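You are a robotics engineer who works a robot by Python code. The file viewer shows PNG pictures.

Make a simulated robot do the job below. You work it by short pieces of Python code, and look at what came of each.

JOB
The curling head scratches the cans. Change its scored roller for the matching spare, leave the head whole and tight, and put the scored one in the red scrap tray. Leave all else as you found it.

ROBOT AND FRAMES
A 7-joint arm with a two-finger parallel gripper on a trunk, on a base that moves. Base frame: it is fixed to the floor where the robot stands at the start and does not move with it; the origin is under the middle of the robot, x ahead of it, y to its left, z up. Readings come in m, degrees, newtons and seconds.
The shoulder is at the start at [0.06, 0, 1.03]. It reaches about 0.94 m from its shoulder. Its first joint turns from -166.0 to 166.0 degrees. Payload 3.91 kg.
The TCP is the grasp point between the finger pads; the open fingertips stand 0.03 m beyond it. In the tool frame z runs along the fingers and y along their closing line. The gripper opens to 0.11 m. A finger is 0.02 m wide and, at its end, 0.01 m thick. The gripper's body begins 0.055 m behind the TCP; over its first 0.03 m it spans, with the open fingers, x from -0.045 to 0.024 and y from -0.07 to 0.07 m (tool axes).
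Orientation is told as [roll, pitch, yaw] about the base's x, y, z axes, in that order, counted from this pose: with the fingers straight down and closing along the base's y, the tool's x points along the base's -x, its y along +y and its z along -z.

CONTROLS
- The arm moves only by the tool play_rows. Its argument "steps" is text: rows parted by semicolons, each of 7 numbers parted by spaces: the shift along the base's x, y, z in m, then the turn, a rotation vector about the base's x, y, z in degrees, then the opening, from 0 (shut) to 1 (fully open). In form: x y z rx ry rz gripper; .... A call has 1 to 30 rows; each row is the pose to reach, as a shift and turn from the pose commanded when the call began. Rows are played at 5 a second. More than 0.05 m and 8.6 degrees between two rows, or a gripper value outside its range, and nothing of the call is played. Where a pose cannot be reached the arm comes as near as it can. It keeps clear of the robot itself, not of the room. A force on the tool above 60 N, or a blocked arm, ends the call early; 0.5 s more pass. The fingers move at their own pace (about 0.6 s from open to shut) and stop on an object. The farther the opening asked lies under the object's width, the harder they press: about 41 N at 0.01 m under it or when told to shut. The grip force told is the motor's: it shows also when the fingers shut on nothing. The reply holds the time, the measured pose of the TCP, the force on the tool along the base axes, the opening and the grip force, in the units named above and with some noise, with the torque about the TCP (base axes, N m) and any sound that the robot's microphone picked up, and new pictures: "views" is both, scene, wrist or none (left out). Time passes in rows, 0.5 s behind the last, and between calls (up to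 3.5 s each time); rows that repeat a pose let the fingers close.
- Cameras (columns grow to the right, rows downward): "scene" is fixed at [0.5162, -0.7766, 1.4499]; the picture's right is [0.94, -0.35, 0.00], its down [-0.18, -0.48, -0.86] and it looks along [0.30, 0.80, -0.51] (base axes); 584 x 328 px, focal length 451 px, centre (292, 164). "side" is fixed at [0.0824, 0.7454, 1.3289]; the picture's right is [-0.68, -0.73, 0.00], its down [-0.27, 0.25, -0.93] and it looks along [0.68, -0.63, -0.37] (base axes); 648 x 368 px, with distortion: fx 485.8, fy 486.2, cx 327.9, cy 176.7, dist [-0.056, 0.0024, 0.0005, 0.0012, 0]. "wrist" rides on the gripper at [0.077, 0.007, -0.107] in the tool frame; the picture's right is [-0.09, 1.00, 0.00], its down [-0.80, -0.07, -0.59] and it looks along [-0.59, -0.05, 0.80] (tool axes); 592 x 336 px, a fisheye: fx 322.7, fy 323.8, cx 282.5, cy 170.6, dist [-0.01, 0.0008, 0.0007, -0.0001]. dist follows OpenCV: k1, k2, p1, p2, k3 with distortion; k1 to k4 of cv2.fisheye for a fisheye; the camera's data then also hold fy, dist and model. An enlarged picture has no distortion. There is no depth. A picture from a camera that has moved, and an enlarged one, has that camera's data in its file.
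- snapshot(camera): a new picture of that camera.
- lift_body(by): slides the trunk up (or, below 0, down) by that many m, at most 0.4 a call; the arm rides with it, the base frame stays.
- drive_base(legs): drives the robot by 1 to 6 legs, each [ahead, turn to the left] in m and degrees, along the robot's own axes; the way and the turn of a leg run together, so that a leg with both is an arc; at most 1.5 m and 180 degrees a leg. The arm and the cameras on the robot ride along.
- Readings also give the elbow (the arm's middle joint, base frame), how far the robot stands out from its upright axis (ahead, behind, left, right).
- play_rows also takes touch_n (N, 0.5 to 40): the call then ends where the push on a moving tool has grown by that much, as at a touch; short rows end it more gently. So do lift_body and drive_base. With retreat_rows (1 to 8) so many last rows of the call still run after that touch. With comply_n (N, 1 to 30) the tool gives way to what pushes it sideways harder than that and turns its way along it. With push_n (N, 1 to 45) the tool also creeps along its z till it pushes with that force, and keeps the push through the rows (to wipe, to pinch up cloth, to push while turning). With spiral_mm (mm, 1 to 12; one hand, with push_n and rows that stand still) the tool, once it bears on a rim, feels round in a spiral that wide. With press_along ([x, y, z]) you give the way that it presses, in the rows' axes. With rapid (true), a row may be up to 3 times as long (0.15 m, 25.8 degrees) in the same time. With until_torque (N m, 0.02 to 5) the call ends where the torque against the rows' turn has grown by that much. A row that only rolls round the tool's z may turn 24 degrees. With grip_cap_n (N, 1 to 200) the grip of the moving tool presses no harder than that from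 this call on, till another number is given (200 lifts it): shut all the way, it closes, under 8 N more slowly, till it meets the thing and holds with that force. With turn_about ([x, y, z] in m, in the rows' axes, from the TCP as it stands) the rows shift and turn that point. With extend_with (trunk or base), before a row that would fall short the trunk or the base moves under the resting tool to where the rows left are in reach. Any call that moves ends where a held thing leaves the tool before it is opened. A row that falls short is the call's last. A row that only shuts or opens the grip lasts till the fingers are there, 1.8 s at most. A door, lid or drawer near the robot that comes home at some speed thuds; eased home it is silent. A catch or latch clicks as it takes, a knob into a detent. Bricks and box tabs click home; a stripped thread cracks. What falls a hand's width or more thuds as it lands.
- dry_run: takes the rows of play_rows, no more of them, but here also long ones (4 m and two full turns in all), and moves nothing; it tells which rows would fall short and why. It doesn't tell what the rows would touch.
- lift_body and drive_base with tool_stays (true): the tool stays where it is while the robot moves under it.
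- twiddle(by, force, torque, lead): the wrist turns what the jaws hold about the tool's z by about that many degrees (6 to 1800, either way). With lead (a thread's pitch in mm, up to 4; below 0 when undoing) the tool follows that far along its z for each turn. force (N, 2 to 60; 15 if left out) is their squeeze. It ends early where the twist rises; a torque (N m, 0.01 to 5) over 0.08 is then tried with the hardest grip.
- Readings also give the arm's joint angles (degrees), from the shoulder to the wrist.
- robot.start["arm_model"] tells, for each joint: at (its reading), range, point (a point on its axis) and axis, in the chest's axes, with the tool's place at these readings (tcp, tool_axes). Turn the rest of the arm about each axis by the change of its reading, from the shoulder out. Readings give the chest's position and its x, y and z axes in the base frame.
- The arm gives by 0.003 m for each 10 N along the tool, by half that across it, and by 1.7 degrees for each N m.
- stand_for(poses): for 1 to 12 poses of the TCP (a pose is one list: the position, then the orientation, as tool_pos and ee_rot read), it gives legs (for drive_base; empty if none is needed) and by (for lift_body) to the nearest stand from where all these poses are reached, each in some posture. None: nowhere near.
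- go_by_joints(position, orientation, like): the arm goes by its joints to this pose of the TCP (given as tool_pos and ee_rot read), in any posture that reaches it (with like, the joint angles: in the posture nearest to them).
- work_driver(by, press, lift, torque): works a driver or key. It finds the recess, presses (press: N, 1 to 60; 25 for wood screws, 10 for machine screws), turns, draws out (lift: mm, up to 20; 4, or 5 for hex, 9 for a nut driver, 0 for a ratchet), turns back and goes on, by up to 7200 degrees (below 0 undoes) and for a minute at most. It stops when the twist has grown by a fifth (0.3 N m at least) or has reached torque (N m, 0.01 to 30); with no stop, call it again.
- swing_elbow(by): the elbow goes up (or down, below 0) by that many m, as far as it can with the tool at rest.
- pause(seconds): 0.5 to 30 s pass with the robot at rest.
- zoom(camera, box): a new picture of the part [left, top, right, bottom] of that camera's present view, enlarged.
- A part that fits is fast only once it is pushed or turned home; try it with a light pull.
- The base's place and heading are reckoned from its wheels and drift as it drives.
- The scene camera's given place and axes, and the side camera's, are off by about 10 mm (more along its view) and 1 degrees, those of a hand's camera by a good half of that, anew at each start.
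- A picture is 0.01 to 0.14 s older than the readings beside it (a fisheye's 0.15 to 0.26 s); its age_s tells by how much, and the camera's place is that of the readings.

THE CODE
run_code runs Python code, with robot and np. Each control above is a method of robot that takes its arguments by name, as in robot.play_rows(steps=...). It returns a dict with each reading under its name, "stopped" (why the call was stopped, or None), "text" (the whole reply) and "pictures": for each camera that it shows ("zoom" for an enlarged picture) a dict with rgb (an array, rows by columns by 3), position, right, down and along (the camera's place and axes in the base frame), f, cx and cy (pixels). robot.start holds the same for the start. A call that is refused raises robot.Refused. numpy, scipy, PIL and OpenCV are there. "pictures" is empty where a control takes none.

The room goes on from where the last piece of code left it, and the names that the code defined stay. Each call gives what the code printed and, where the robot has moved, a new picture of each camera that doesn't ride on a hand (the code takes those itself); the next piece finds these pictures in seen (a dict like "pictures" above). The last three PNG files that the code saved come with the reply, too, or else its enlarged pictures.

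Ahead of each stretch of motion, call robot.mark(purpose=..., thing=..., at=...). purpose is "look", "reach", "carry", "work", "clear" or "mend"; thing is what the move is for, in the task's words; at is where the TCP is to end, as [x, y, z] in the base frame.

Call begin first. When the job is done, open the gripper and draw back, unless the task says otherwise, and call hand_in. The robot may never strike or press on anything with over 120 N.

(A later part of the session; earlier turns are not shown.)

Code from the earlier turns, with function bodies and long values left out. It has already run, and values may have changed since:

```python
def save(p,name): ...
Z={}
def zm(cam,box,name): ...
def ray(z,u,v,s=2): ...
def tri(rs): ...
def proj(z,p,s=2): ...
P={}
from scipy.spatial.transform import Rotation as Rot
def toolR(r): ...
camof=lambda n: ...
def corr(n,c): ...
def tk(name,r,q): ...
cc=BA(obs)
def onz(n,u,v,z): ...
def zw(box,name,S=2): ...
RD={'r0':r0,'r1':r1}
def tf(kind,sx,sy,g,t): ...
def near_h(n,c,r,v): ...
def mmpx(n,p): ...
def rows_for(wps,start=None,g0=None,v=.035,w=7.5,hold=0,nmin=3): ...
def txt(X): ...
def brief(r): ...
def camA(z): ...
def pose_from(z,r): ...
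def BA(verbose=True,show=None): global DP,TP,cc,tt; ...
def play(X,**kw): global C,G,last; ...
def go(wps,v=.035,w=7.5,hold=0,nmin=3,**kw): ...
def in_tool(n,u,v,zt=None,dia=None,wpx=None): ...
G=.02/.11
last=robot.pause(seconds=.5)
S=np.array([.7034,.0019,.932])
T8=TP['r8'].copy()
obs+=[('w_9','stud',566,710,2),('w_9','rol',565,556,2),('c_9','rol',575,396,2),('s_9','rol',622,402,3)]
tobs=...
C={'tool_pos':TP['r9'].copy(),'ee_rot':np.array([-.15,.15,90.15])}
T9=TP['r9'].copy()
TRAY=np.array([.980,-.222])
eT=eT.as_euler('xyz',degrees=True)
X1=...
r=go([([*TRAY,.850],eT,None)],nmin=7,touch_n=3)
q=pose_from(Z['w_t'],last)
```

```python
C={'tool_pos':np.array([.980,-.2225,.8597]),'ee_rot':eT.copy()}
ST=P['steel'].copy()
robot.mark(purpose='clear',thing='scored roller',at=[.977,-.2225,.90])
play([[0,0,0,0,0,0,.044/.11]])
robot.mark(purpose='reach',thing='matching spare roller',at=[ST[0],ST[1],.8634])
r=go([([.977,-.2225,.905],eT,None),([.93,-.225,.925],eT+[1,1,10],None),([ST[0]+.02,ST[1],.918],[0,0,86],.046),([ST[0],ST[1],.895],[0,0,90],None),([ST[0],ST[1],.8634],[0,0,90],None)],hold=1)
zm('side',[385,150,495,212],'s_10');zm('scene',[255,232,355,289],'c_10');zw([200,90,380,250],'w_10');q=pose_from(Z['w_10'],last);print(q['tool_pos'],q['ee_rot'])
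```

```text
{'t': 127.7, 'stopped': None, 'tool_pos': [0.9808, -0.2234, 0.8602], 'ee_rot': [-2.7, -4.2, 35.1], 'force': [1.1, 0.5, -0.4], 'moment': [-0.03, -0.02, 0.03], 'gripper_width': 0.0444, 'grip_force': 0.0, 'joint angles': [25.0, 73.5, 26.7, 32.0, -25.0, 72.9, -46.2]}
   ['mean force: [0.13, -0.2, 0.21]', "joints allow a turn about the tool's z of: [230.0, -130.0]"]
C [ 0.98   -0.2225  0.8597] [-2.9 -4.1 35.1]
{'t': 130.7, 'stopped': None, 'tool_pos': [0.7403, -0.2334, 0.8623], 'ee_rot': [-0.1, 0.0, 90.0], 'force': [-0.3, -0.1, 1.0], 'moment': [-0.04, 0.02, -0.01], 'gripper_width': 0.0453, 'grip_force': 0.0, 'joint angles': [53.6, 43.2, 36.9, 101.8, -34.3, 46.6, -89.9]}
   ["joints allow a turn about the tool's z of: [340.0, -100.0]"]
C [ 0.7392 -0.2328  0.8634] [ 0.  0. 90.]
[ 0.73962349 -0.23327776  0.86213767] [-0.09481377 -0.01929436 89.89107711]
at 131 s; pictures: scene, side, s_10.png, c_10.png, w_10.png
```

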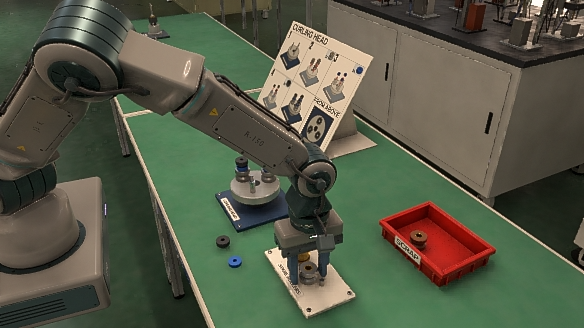

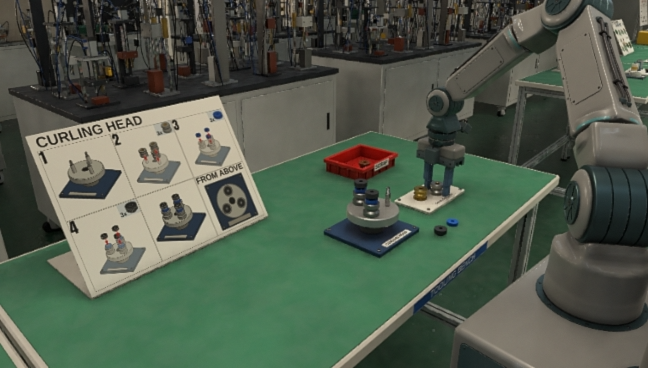

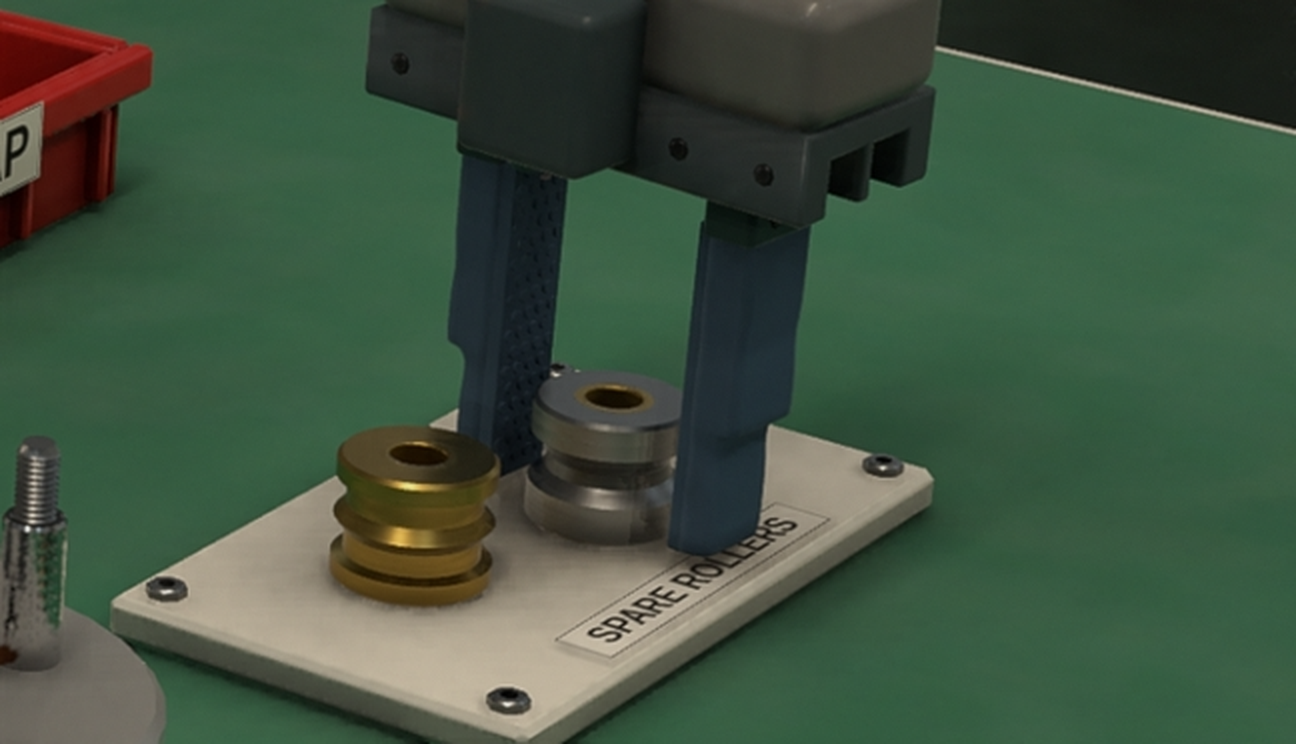

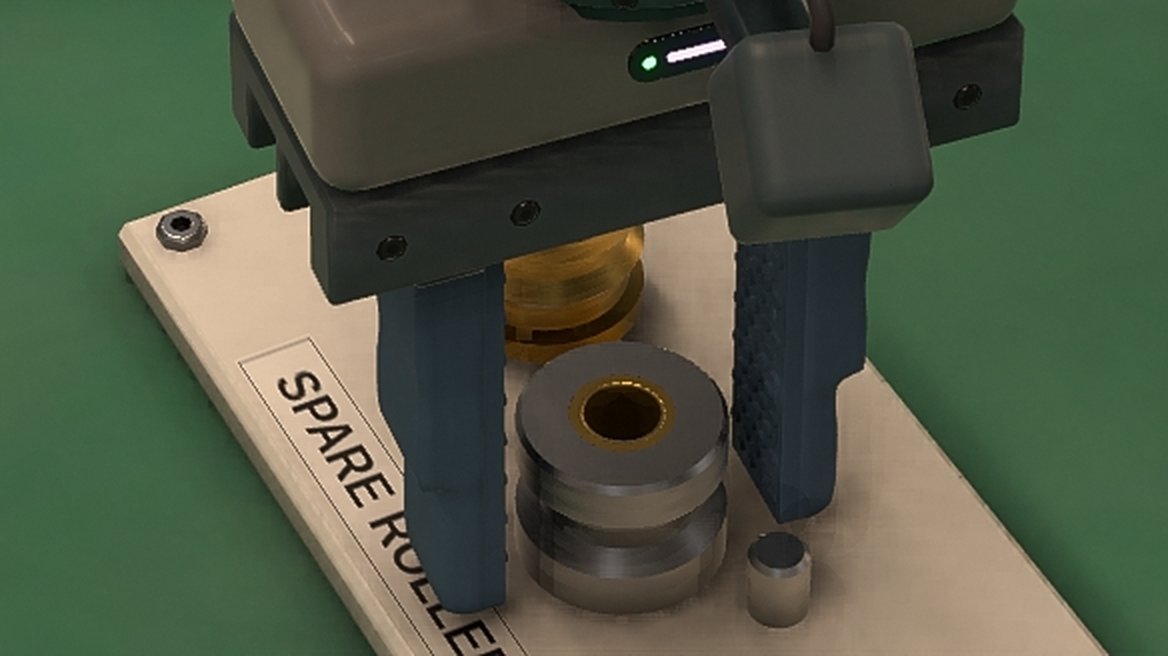

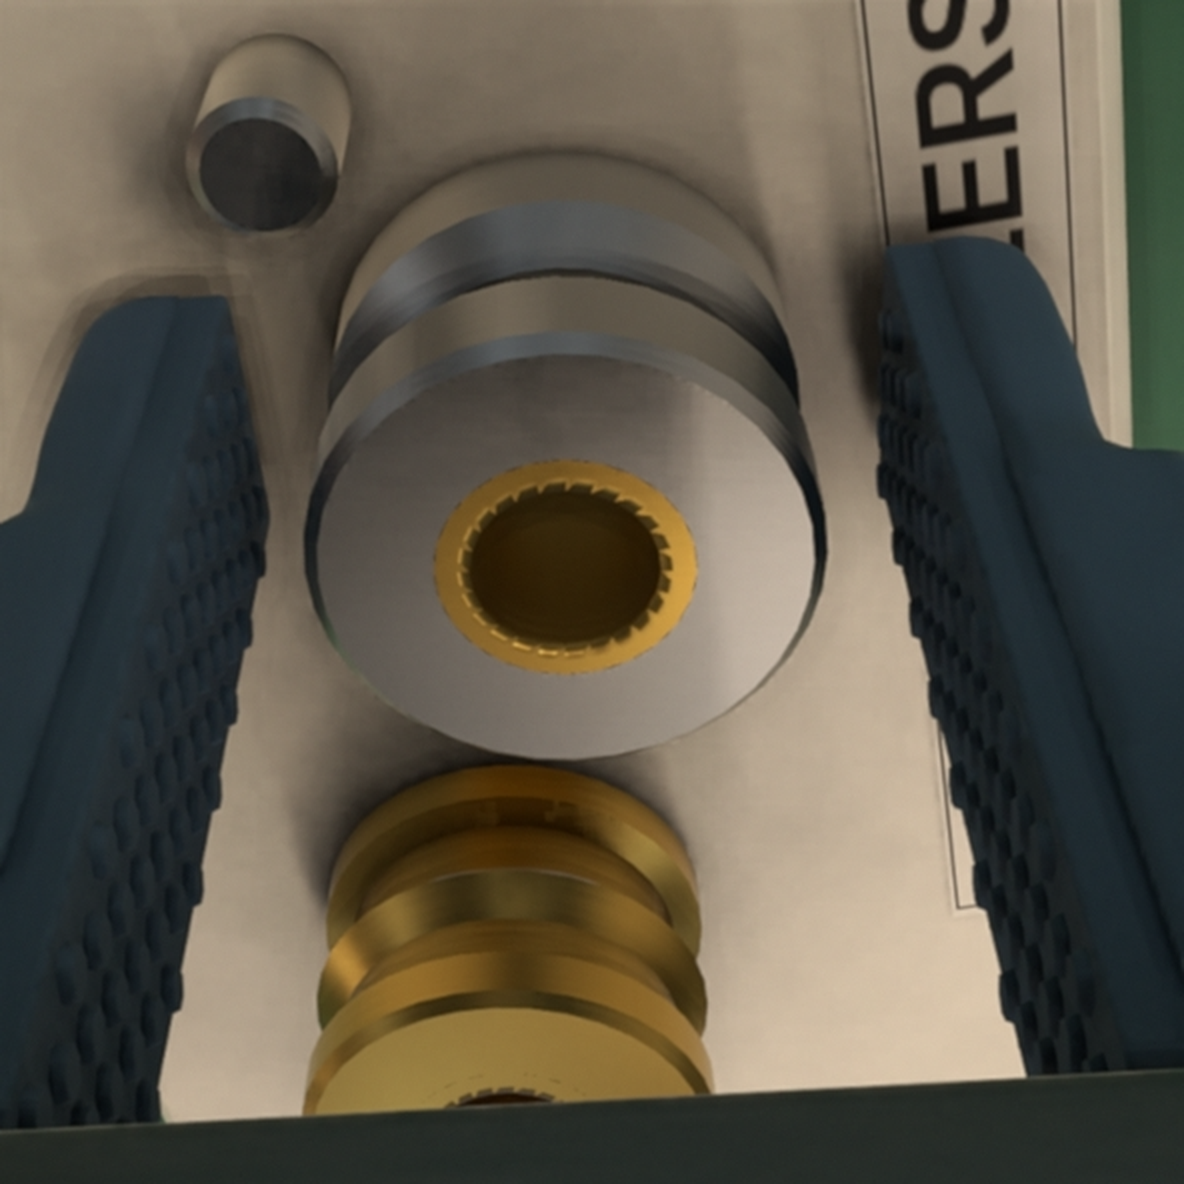

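```python
RD['r10']=q
obs+=[('w_10','steel',566,566,2),('c_10','steel',623,412,2),('s_10','steel',615,397,2)]
tobs+=[('c_10','r10','b2',1,1,392,248,1.5),('c_10','r10','b1',1,1,525,213,1.5),('c_10','r10','b2',1,-1,967,97,1.5),('c_10','r10','tip',1,1,506,604,3),('c_10','r10','tip',1,-1,782,523,3),('s_10','r10','tip',-1,1,668,547,4)]
BA(show=['stud','steel','rol'])
print(P['steel']-TP['r10'])
C={'tool_pos':TP['r10'].copy(),'ee_rot':np.array([-.1,0,89.95])};T10=TP['r10'].copy()
r=play([[0,0,0,0,0,0,.025/.11]])
assert .030<r['gripper_width']<.035
S=np.array([*P['stud'][:2],.932])
robot.mark(purpose='carry',thing='spare roller',at=[S[0],S[1],.9148])
r=go([([T10[0],T10[1],.875],[0,0,90],None),([T10[0],T10[1],.90],[0,0,90],None),([.725,-.15,.965],[0,0,90],None),([S[0]+.002,S[1]-.02,.976],[0,0,90],None),([S[0],S[1],.962],[0,0,90],None)],v=.03,hold=1)
zm('side',[335,150,445,212],'s_11');zm('scene',[203,138,303,195],'c_11');zw([200,60,380,220],'w_11');q=pose_from(Z['w_11'],last);print(q['tool_pos'],q['ee_rot'])
```

```text
rol [0.7035 0.0014 0.9079] [0.4 0.5 0.7]
steel [ 0.7392 -0.2336  0.8561] [0.4 0.5 0.7]
stud [0.7035 0.0018 0.9232] [0.4 0.5 0.7]
cams [[-0.0022  0.0002  0.0137 -0.0028 -0.0009 -0.0056]
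 [-0.0044  0.0094 -0.011  -0.012  -0.0047  0.0081]
 [-0.0017 -0.0031  0.0068  0.0026 -0.0012 -0.002 ]] cost 32.84391888964824 
tool [ 0.0095  0.0299  0.0055  0.0169 -0.0493  0.0233  0.0252  0.046  -0.0645  0.      0.001 ] 
poses [[ 0.0041  0.0019  0.     -0.0004  0.0006  0.0006]
 [ 0.0003 -0.0003  0.0012 -0.0008  0.0009  0.0002]
 [-0.001  -0.0013 -0.001   0.      0.0002  0.0004]
 [ 0.0008  0.0007  0.      0.0005  0.0001 -0.0001]
 [ 0.      0.0001  0.0002 -0.0004 -0.0004 -0.0002]
 [ 0.0002 -0.0003 -0.0004 -0.0001 -0.0006  0.0001]
 [-0.0002  0.0004  0.0008 -0.0002  0.0001 -0.0001]
 [-0.0004  0.0006 -0.0007  0.0007 -0.0008 -0.0002]] {'r0': array([ 0.40746797, -0.07579435,  1.03015433]), 'r1': array([ 0.62086753, -0.07584401,  1.03014215]), 'r2': array([0.70187897, 0.00033612, 0.97038273]), 'r5': array([ 0.61433158, -0.07531646,  0.85003287]), 'r6': array([0.70142016, 0.00140244, 0.94138633]), 'r8': array([ 0.62381977, -0.13528512,  0.84910369]), 'r9': array([0.70346269, 0.00199122, 0.91517   ]), 'r10': array([ 0.73926588, -0.23265016,  0.86143697])}
res ('w_1h', 'r1', 'tip', -1, 1, 559, 661, 3) [-0.8  5.5]
[-0.00002414 -0.00097689 -0.00529388]
{'t': 131.3, 'stopped': None, 'tool_pos': [0.7405, -0.2335, 0.8624], 'ee_rot': [-0.1, 0.0, 90.0], 'force': [0.5, 1.2, 0.8], 'moment': [-0.01, 0.02, 0.03], 'gripper_width': 0.0336, 'grip_force': 32.9, 'joint angles': [53.5, 43.3, 36.8, 101.7, -34.2, 46.7, -89.9]}
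   ['mean force: [0.5, 0.29, 0.55]', "joints allow a turn about the tool's z of: [340.0, -100.0]"]
C [ 0.7393 -0.2327  0.8614] [-0.1  0.  89.9]
{'t': 134.4, 'stopped': None, 'tool_pos': [0.7036, 0.0024, 0.9639], 'ee_rot': [-0.1, 0.0, 90.0], 'force': [-0.2, -0.3, -1.5], 'moment': [-0.04, -0.01, -0.02], 'gripper_width': 0.0336, 'grip_force': 32.7, 'joint angles': [40.3, 23.3, 48.7, 116.6, -22.9, 49.7, -68.8]}
   ["joints allow a turn about the tool's z of: [270.0, -140.0]"]
C [0.7035 0.0018 0.962 ] [ 0.  0. 90.]
[0.70430372 0.00160267 0.96442531] [-0.03328346 -0.1642891  89.9691973 ]
at 134 s; pictures: scene, side, s_11.png, c_11.png, w_11.png
```

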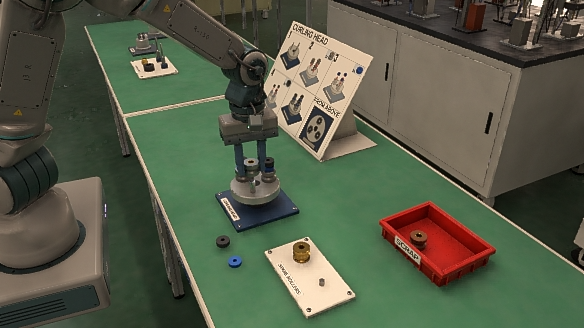

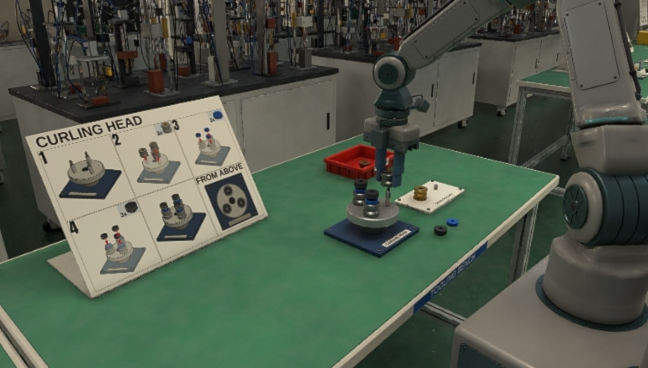

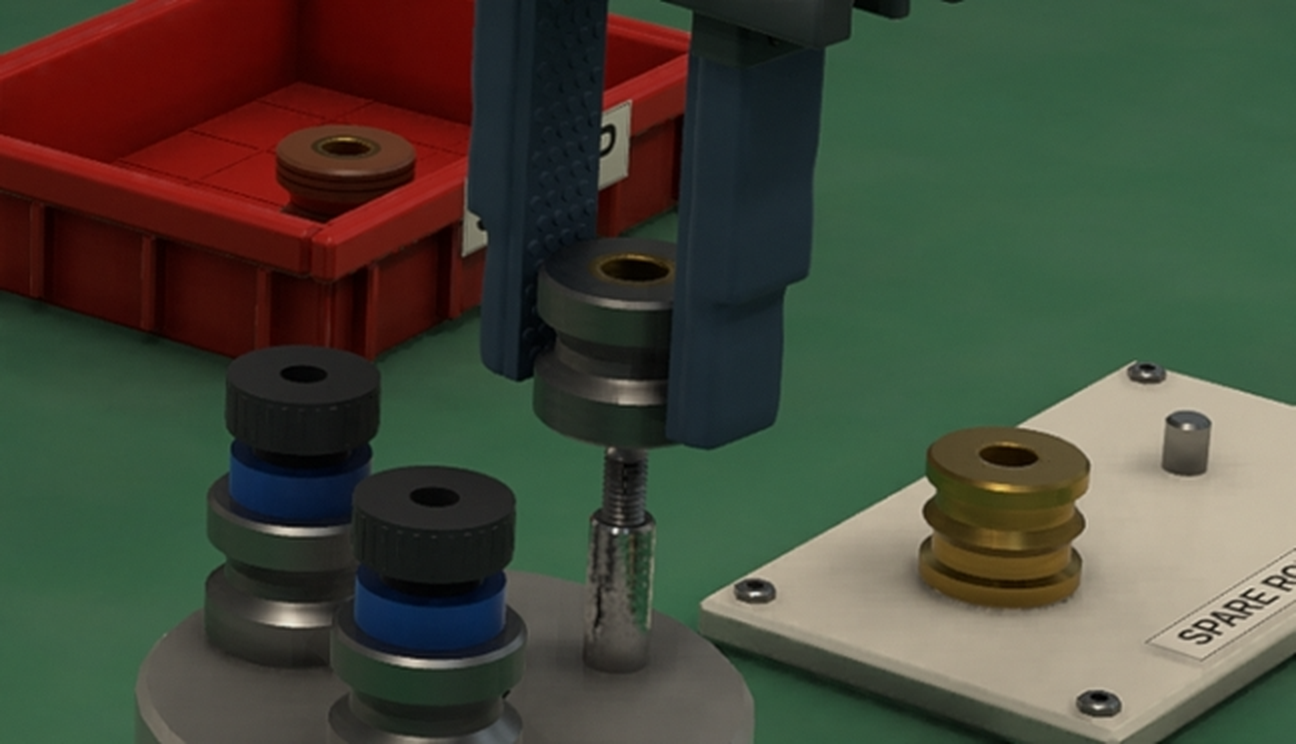

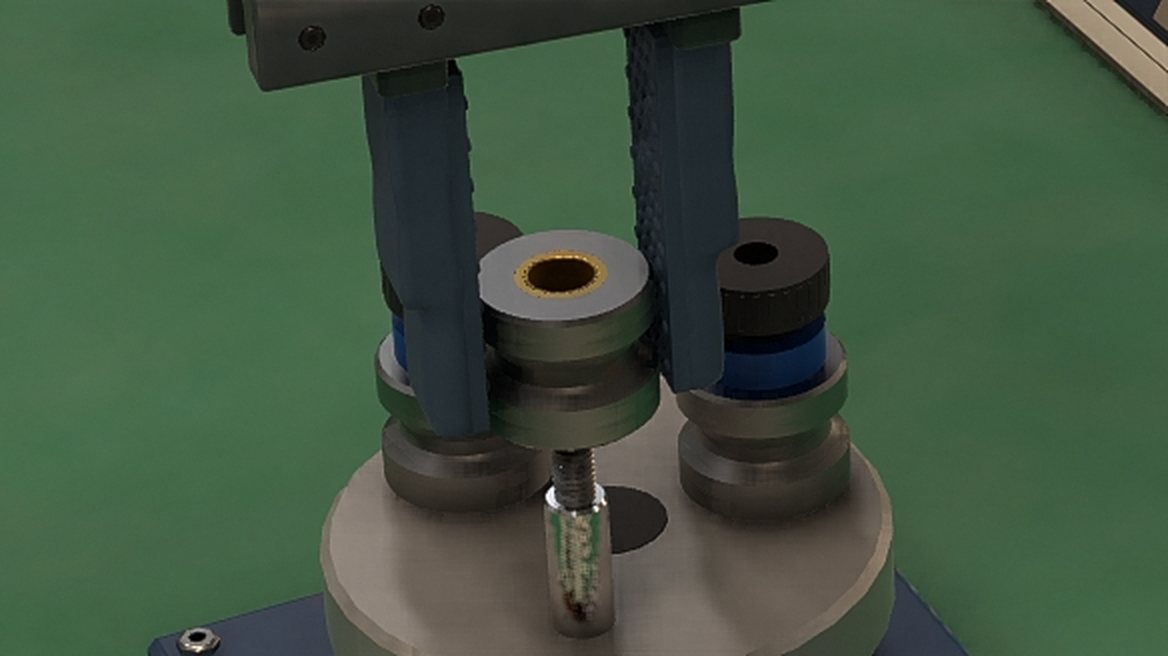

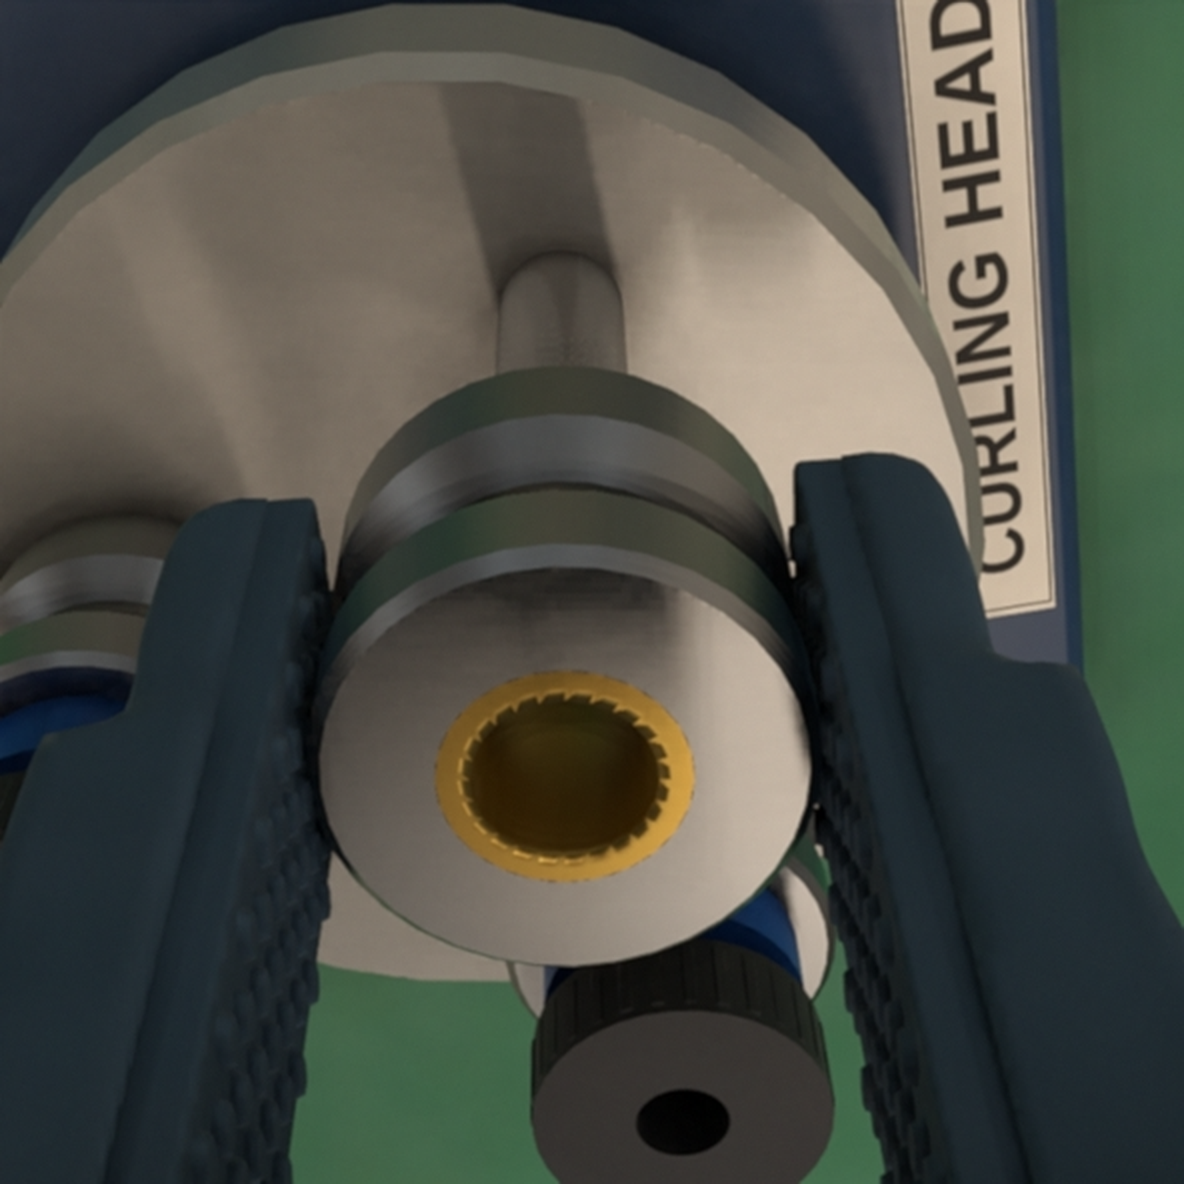

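```python
def T2(a,b): 
    p,e=tri([ray(corr(a[0],cc),*a[1:]),ray(corr(b[0],cc),*b[1:])]);return p
print('bore',T2(('s_11',636,268),('c_11',560,273)))
print('stud',T2(('s_6',627,326),('c_6',571,373)),'nut',T2(('s_head',829,104),('c_head',531,266)),'oldroller',T2(('s_9',622,402),('c_9',575,396)))
print('pin foot',T2(('s_11',616,657),('c_11',584,618)))
print(in_tool('w_11',565,776,zt=.006))
for z_ in (.881,.9,.93,.957): print(z_,proj(corr('s_11',cc),[S[0],S[1],z_]).round(1),proj(corr('c_11',cc),[S[0],S[1],z_]).round(1))
```

```text
bore [0.70354883 0.00190934 0.95722039]
stud [0.70359056 0.00163086 0.92311778] nut [0.70361368 0.00170794 0.93201807] oldroller [0.70361358 0.00156935 0.90795129]
pin foot [0.70361138 0.00143427 0.88070989]
[ 0.00011617 -0.00000913  0.006     ]
0.881 [615.1 656.1] [582.7 616.1]
0.9 [620.4 561.2] [577.2 533.3]
0.93 [628.8 408.9] [568.3 399.2]
0.957 [636.5 268.9] [560.  274.6]
at 134 s; pictures: none, as the robot has not moved
```

```python
robot.mark(purpose='carry',thing='spare roller',at=[S[0],S[1],.914])
X=[[0,-.0002*min(1,i/2),-.0535*i/12,0,0,0,G] for i in range(1,13)]
r=play(X,touch_n=7)
zm('side',[335,160,445,222],'s_12');zm('scene',[203,147,303,204],'c_12');zw([200,90,380,250],'w_12');q=pose_from(Z['w_12'],last);print(q['tool_pos'],q['ee_rot'])
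```

```text
{'t': 137.6, 'stopped': "stopped in row 12: the force on the tool changed by as much as was asked; the commanded pose now lies on the row's line, as far along as the tool got", 'tool_pos': [0.7032, 0.0022, 0.915], 'ee_rot': [-0.1, 0.0, 90.0], 'force': [-0.6, -0.2, 0.0], 'moment': [0.0, 0.09, 0.02], 'gripper_width': 0.0336, 'grip_force': 33.2, 'joint angles': [36.1, 28.2, 44.0, 119.0, -28.4, 43.4, -64.3]}
   ["joints allow a turn about the tool's z of: [320.0, -140.0]", "stopped in row 12: the force on the tool changed by as much as was asked; the commanded pose now lies on the row's line, as far along as the tool got"]
C [0.7035 0.0016 0.9085] [ 0.  0. 90.]
[0.70350858 0.00203848 0.91348589] [-0.04703134 -0.13380452 89.91043396]
at 138 s; pictures: scene, side, s_12.png, c_12.png, w_12.png
```

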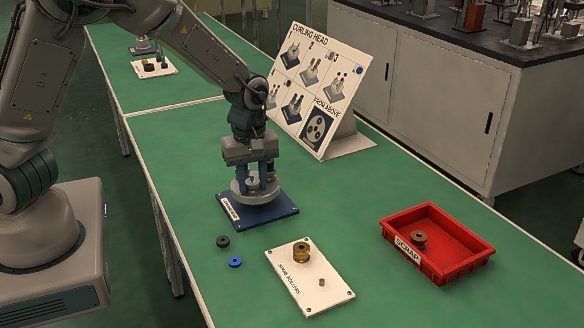

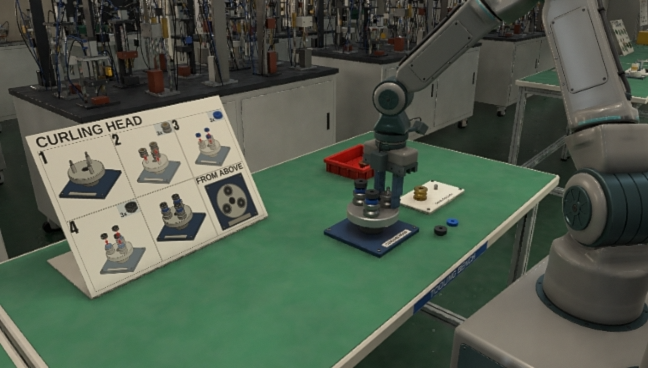

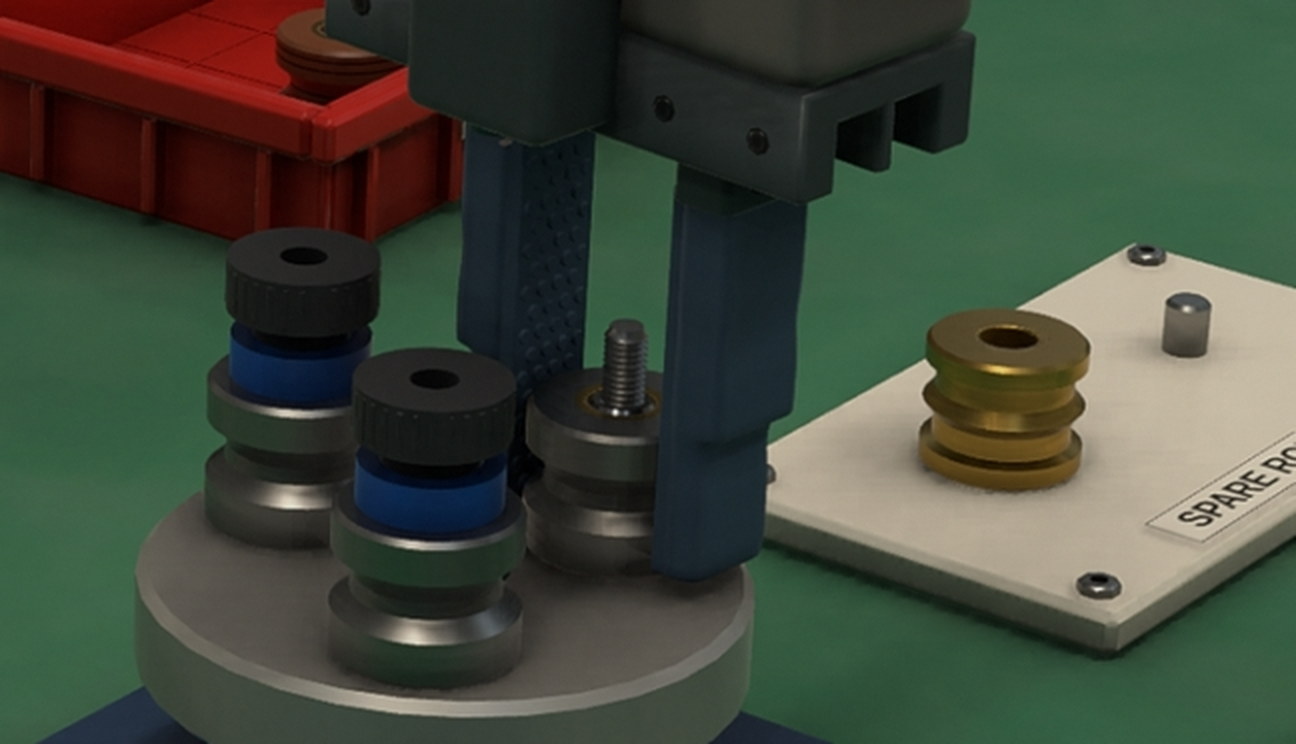

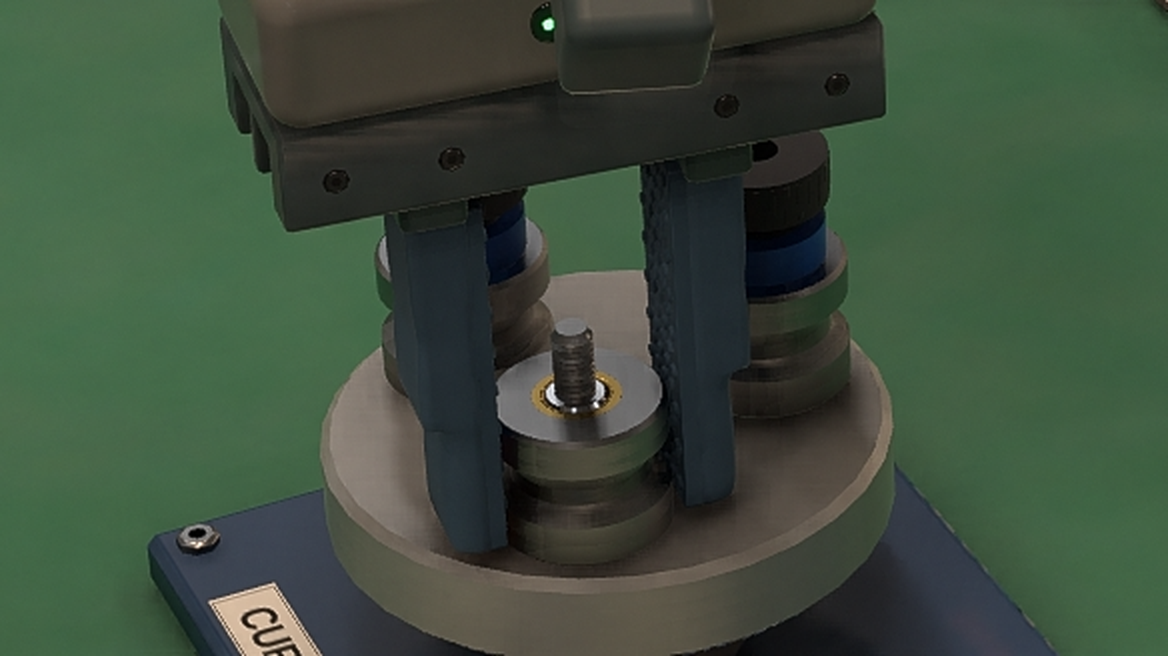

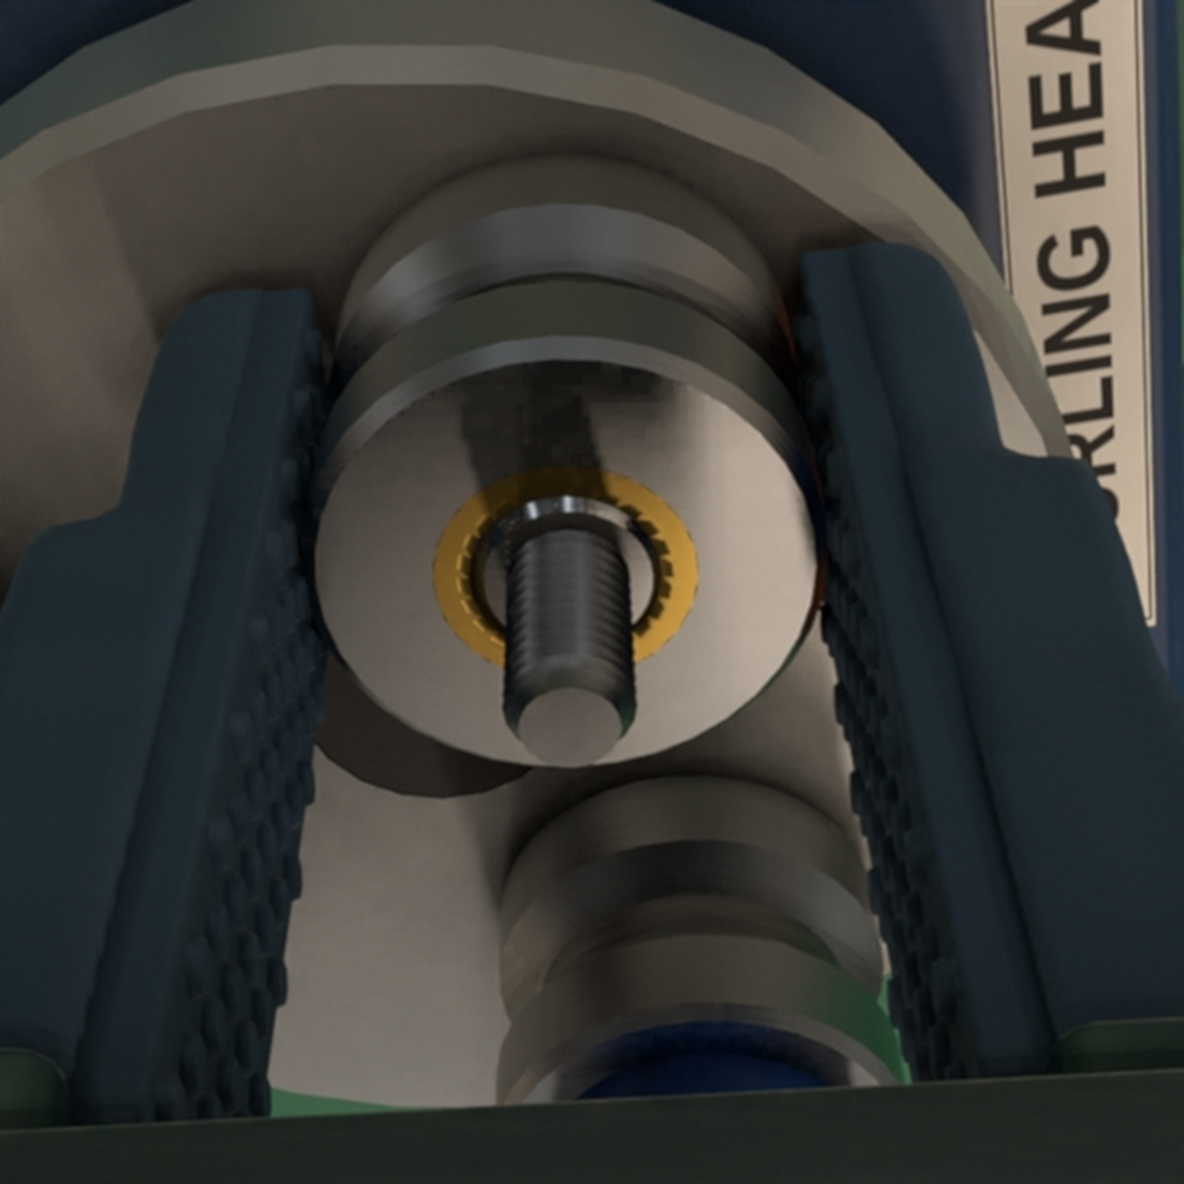

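```python
C={'tool_pos':np.array([.7037,.0017,.9136]),'ee_rot':np.array([-.05,-.1,89.95])}
T8=TP['r8'].copy();T5=TP['r5'].copy()
robot.mark(purpose='clear',thing='spare roller',at=[.7037,.0017,.965])
play([[0,0,0,0,0,0,.043/.11]])
robot.mark(purpose='reach',thing='spacer',at=[T8[0],T8[1],.8505])
r=go([([.7037,.0017,.93],[0,0,90],None),([.7037,.0017,.962],[0,0,90],None),([.675,-.05,.97],[0,0,90],None),([T8[0]+.003,T8[1]+.005,.905],[0,0,90],.037),([T8[0],T8[1],.875],[0,0,90],None),([T8[0],T8[1],.8515],[0,0,90],None)],hold=1)
zm('side',[405,185,515,247],'s_13');zm('scene',[190,228,290,285],'c_13');zw([200,90,380,250],'w_13');q=pose_from(Z['w_13'],last);print(q['tool_pos'],q['ee_rot'])
```

```text
{'t': 138.2, 'stopped': None, 'tool_pos': [0.7033, 0.0022, 0.9148], 'ee_rot': [-0.1, 0.0, 90.0], 'force': [-0.7, -0.2, 0.7], 'moment': [0.0, -0.01, -0.02], 'gripper_width': 0.0434, 'grip_force': 0.1, 'joint angles': [36.1, 28.2, 43.9, 119.0, -28.4, 43.4, -64.2]}
   ['mean force: [0.05, 0.19, 0.1]', "joints allow a turn about the tool's z of: [320.0, -140.0]"]
C [0.7037 0.0017 0.9136] [-0.1 -0.1 90. ]
{'t': 140.5, 'stopped': None, 'tool_pos': [0.6248, -0.1361, 0.8541], 'ee_rot': [0.0, -0.3, 90.0], 'force': [0.2, -0.4, -0.1], 'moment': [0.01, -0.03, 0.01], 'gripper_width': 0.0376, 'grip_force': 0.1, 'joint angles': [51.8, 28.6, 34.9, 130.5, -33.1, 29.6, -80.7]}
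   ["joints allow a turn about the tool's z of: [350.0, -120.0]"]
C [ 0.6238 -0.1353  0.8515] [ 0.  0. 90.]
[ 0.62431891 -0.1355843   0.85269299] [ 0.06596056 -0.4447925  89.89538045]
at 141 s; pictures: scene, side, s_13.png, c_13.png, w_13.png
```

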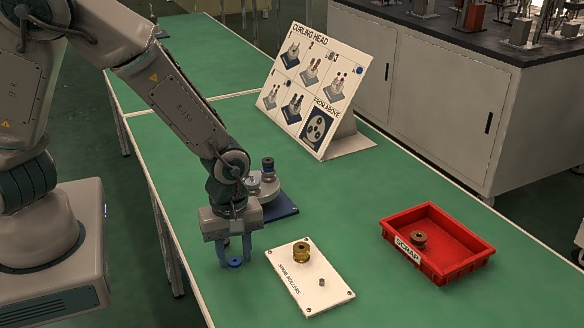

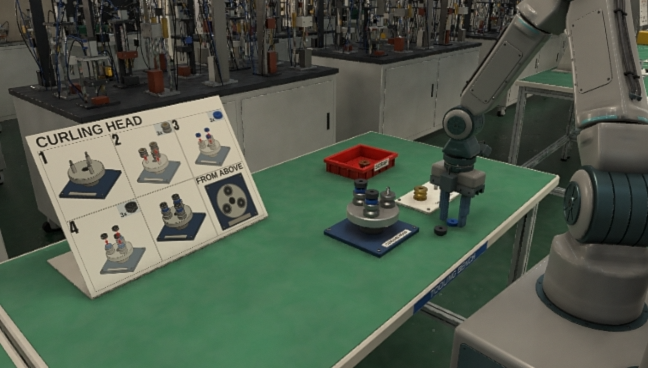

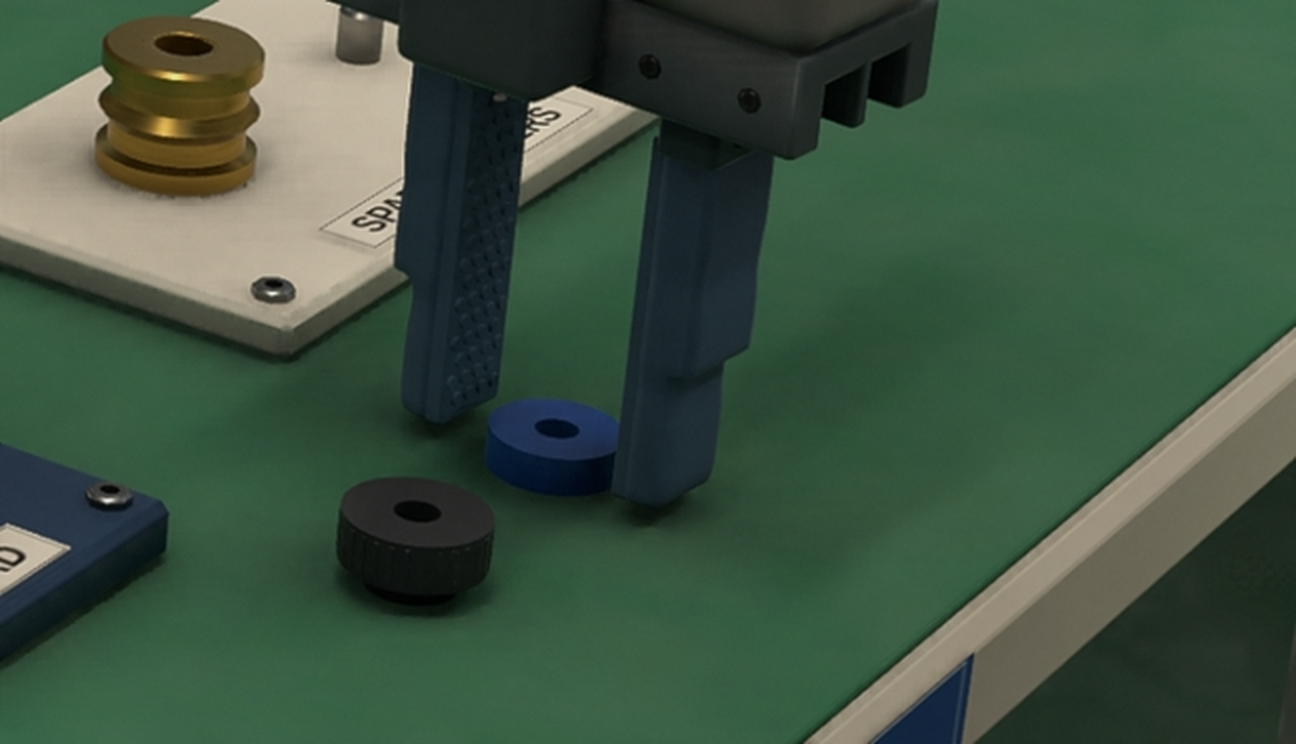

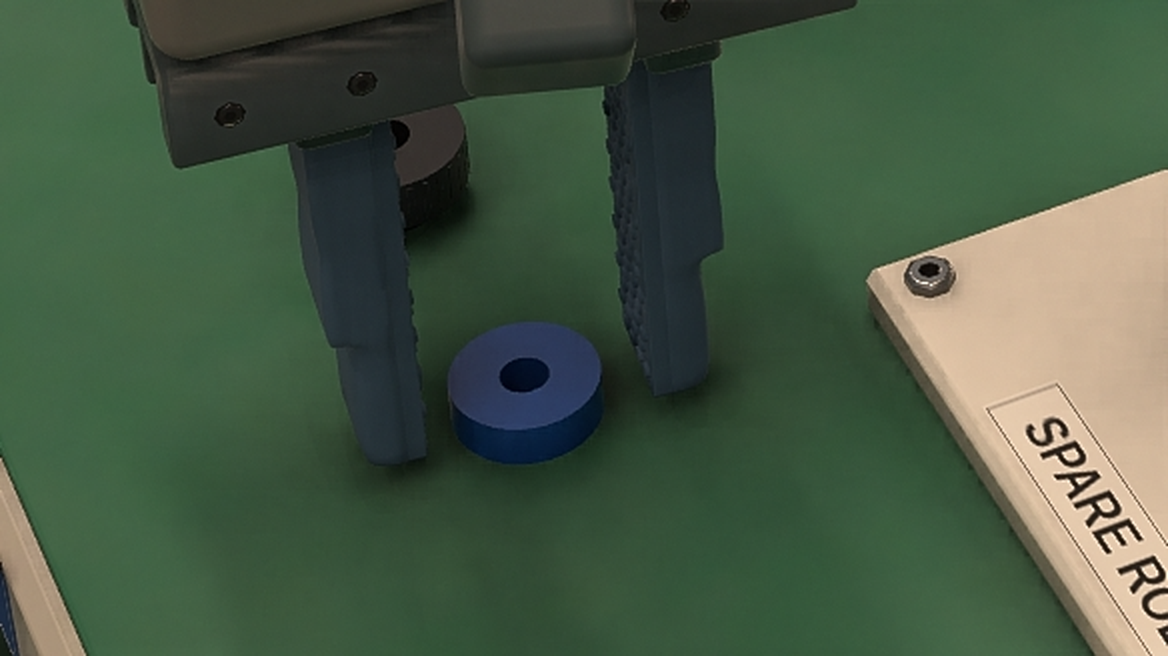

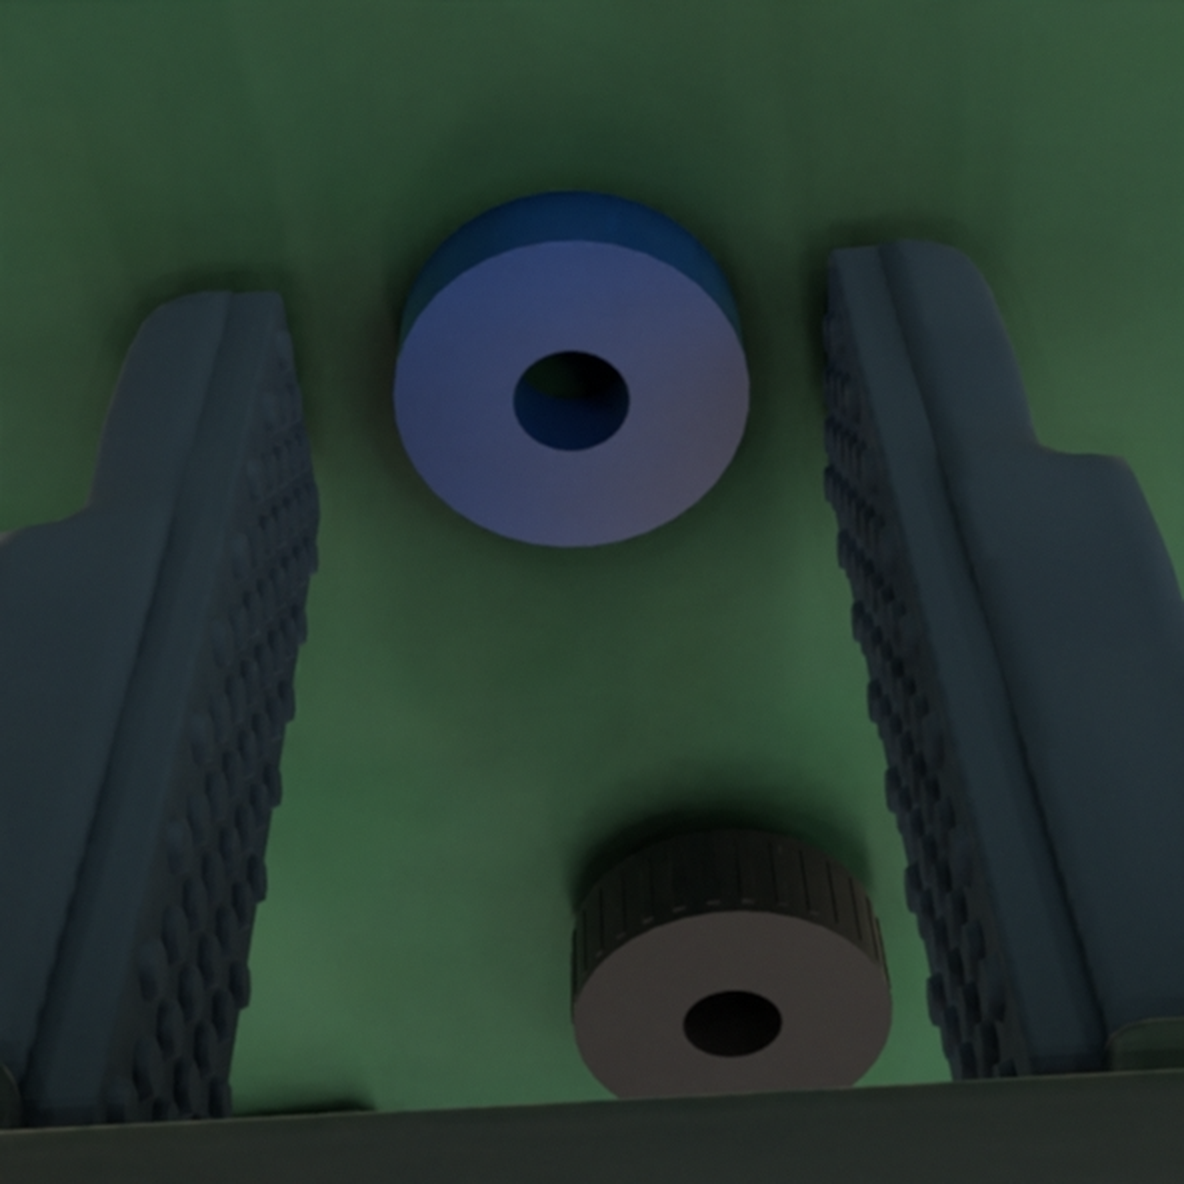

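```python
RD['r13']=q
obs+=[('w_13','spcT',571,400,2),('w_13','nutT',732,1023,3),('s_13','spcT',556,428,1.5),('c_13','spcT',524,375,1.5),('s_13','nutT',417,510,1.5)]
tobs+=[('c_13','r13','b2',1,1,230,115,1.5),('c_13','r13','b1',1,1,362,83,1.5),('c_13','r13','b1',1,-1,675,9,1.5),('c_13','r13','tip',1,1,427,457,3),('c_13','r13','tip',1,-1,654,395,3),('s_13','r13','tip',-1,1,611,493,4)]
BA(show=['stud','spcT','nutT'])
print(P['spcT']-TP['r13'])
S=np.array([*P['stud'][:2],.932])
C={'tool_pos':TP['r13'].copy(),'ee_rot':np.array([.05,-.35,89.95])}
tg=P['spcT']+[0,0,.0238];d=tg-C['tool_pos'];print(d);assert np.abs(d).max()<.004
r=play([[*d,0,.3,0,.034/.11],[*d,0,.3,0,.018/.11]])
assert .022<r['gripper_width']<.027
robot.mark(purpose='carry',thing='spacer',at=[S[0],S[1],.940])
r=go([([tg[0],tg[1],.875],[0,0,90],None),([.65,-.09,.95],[0,0,90],None),([S[0]-.008,S[1]-.014,.972],[0,0,90],None),([S[0],S[1],.9585],[0,0,90],None)],v=.03,hold=1)
zm('side',[335,150,445,212],'s_14');zm('scene',[203,138,303,195],'c_14');zw([200,90,380,250],'w_14');q=pose_from(Z['w_14'],last);print(q['tool_pos'],q['ee_rot'])
```

```text
nutT [ 0.6144 -0.075   0.8331] [0.3 0.4 0.6]
spcT [ 0.6238 -0.1354  0.8261] [0.3 0.4 0.7]
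stud [0.7035 0.0018 0.9231] [0.3 0.4 0.7]
cams [[-0.0022  0.0004  0.0131 -0.0027 -0.001  -0.0057]
 [-0.0045  0.0091 -0.0111 -0.0123 -0.0046  0.008 ]
 [-0.0018 -0.0032  0.0067  0.0019 -0.001  -0.0021]] cost 37.8732161960504 
tool [ 0.0095  0.0299  0.0055  0.0168 -0.0493  0.0234  0.0252  0.046  -0.0646  0.      0.001 ] 
poses [[ 0.004   0.0018  0.     -0.0006  0.0006  0.0012]
 [ 0.0002 -0.0003  0.0011 -0.0009  0.0014  0.0001]
 [-0.0009 -0.0013 -0.0011  0.      0.0003  0.0004]
 [ 0.0008  0.0004  0.0001  0.0002 -0.0001 -0.0002]
 [ 0.      0.0001  0.0002 -0.0005 -0.0004 -0.0003]
 [ 0.0002 -0.0006 -0.0002 -0.0005 -0.0006 -0.    ]
 [-0.0002  0.0004  0.0007 -0.0002  0.     -0.0001]
 [-0.0004  0.0006 -0.0007  0.0006 -0.0008 -0.0002]
 [ 0.      0.0006 -0.0001  0.0015 -0.0004  0.0002]] {'r0': array([ 0.40738287, -0.07584507,  1.03012707]), 'r1': array([ 0.62085047, -0.07584168,  1.03009565]), 'r2': array([0.70193938, 0.00036343, 0.97029   ]), 'r5': array([ 0.61432561, -0.0755751 ,  0.85015504]), 'r6': array([0.70141455, 0.00140751, 0.94134447]), 'r8': array([ 0.62377769, -0.13562321,  0.84930071]), 'r9': array([0.70345704, 0.00199425, 0.91512252]), 'r10': array([ 0.73925773, -0.2326777 ,  0.8614594 ]), 'r13': array([ 0.62434825, -0.13499853,  0.85260533])}
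res ('w_1h', 'r1', 'tip', -1, 1, 559, 661, 3) [-0.9  5.6]
[-0.00050212 -0.00042192 -0.02647782]
[-0.00050212 -0.00042192 -0.00267782]
{'t': 141.6, 'stopped': None, 'tool_pos': [0.6247, -0.1361, 0.8529], 'ee_rot': [0.2, 0.2, 90.1], 'force': [1.2, -0.8, 6.5], 'moment': [-0.01, -0.03, 0.01], 'gripper_width': 0.0246, 'grip_force': 24.9, 'joint angles': [51.1, 28.6, 34.3, 130.5, -33.8, 29.5, -80.1]}
   ["joints allow a turn about the tool's z of: [350.0, -120.0]"]
C [ 0.6238 -0.1354  0.8499] [ 0.4 -0.3 89.9]
{'t': 144.0, 'stopped': None, 'tool_pos': [0.7042, 0.0007, 0.9604], 'ee_rot': [0.3, 0.3, 90.1], 'force': [1.1, -0.8, -0.3], 'moment': [-0.03, -0.01, 0.04], 'gripper_width': 0.0246, 'grip_force': 24.9, 'joint angles': [38.6, 23.3, 46.8, 116.8, -22.7, 49.3, -69.0]}
   ["joints allow a turn about the tool's z of: [320.0, -140.0]"]
C [0.7035 0.0018 0.9585] [ 0.  0. 90.]
[0.703062   0.00231    0.95862142] [ 0.16610469  0.26780782 90.09568759]
at 144 s; pictures: scene, side, s_14.png, c_14.png, w_14.png
```

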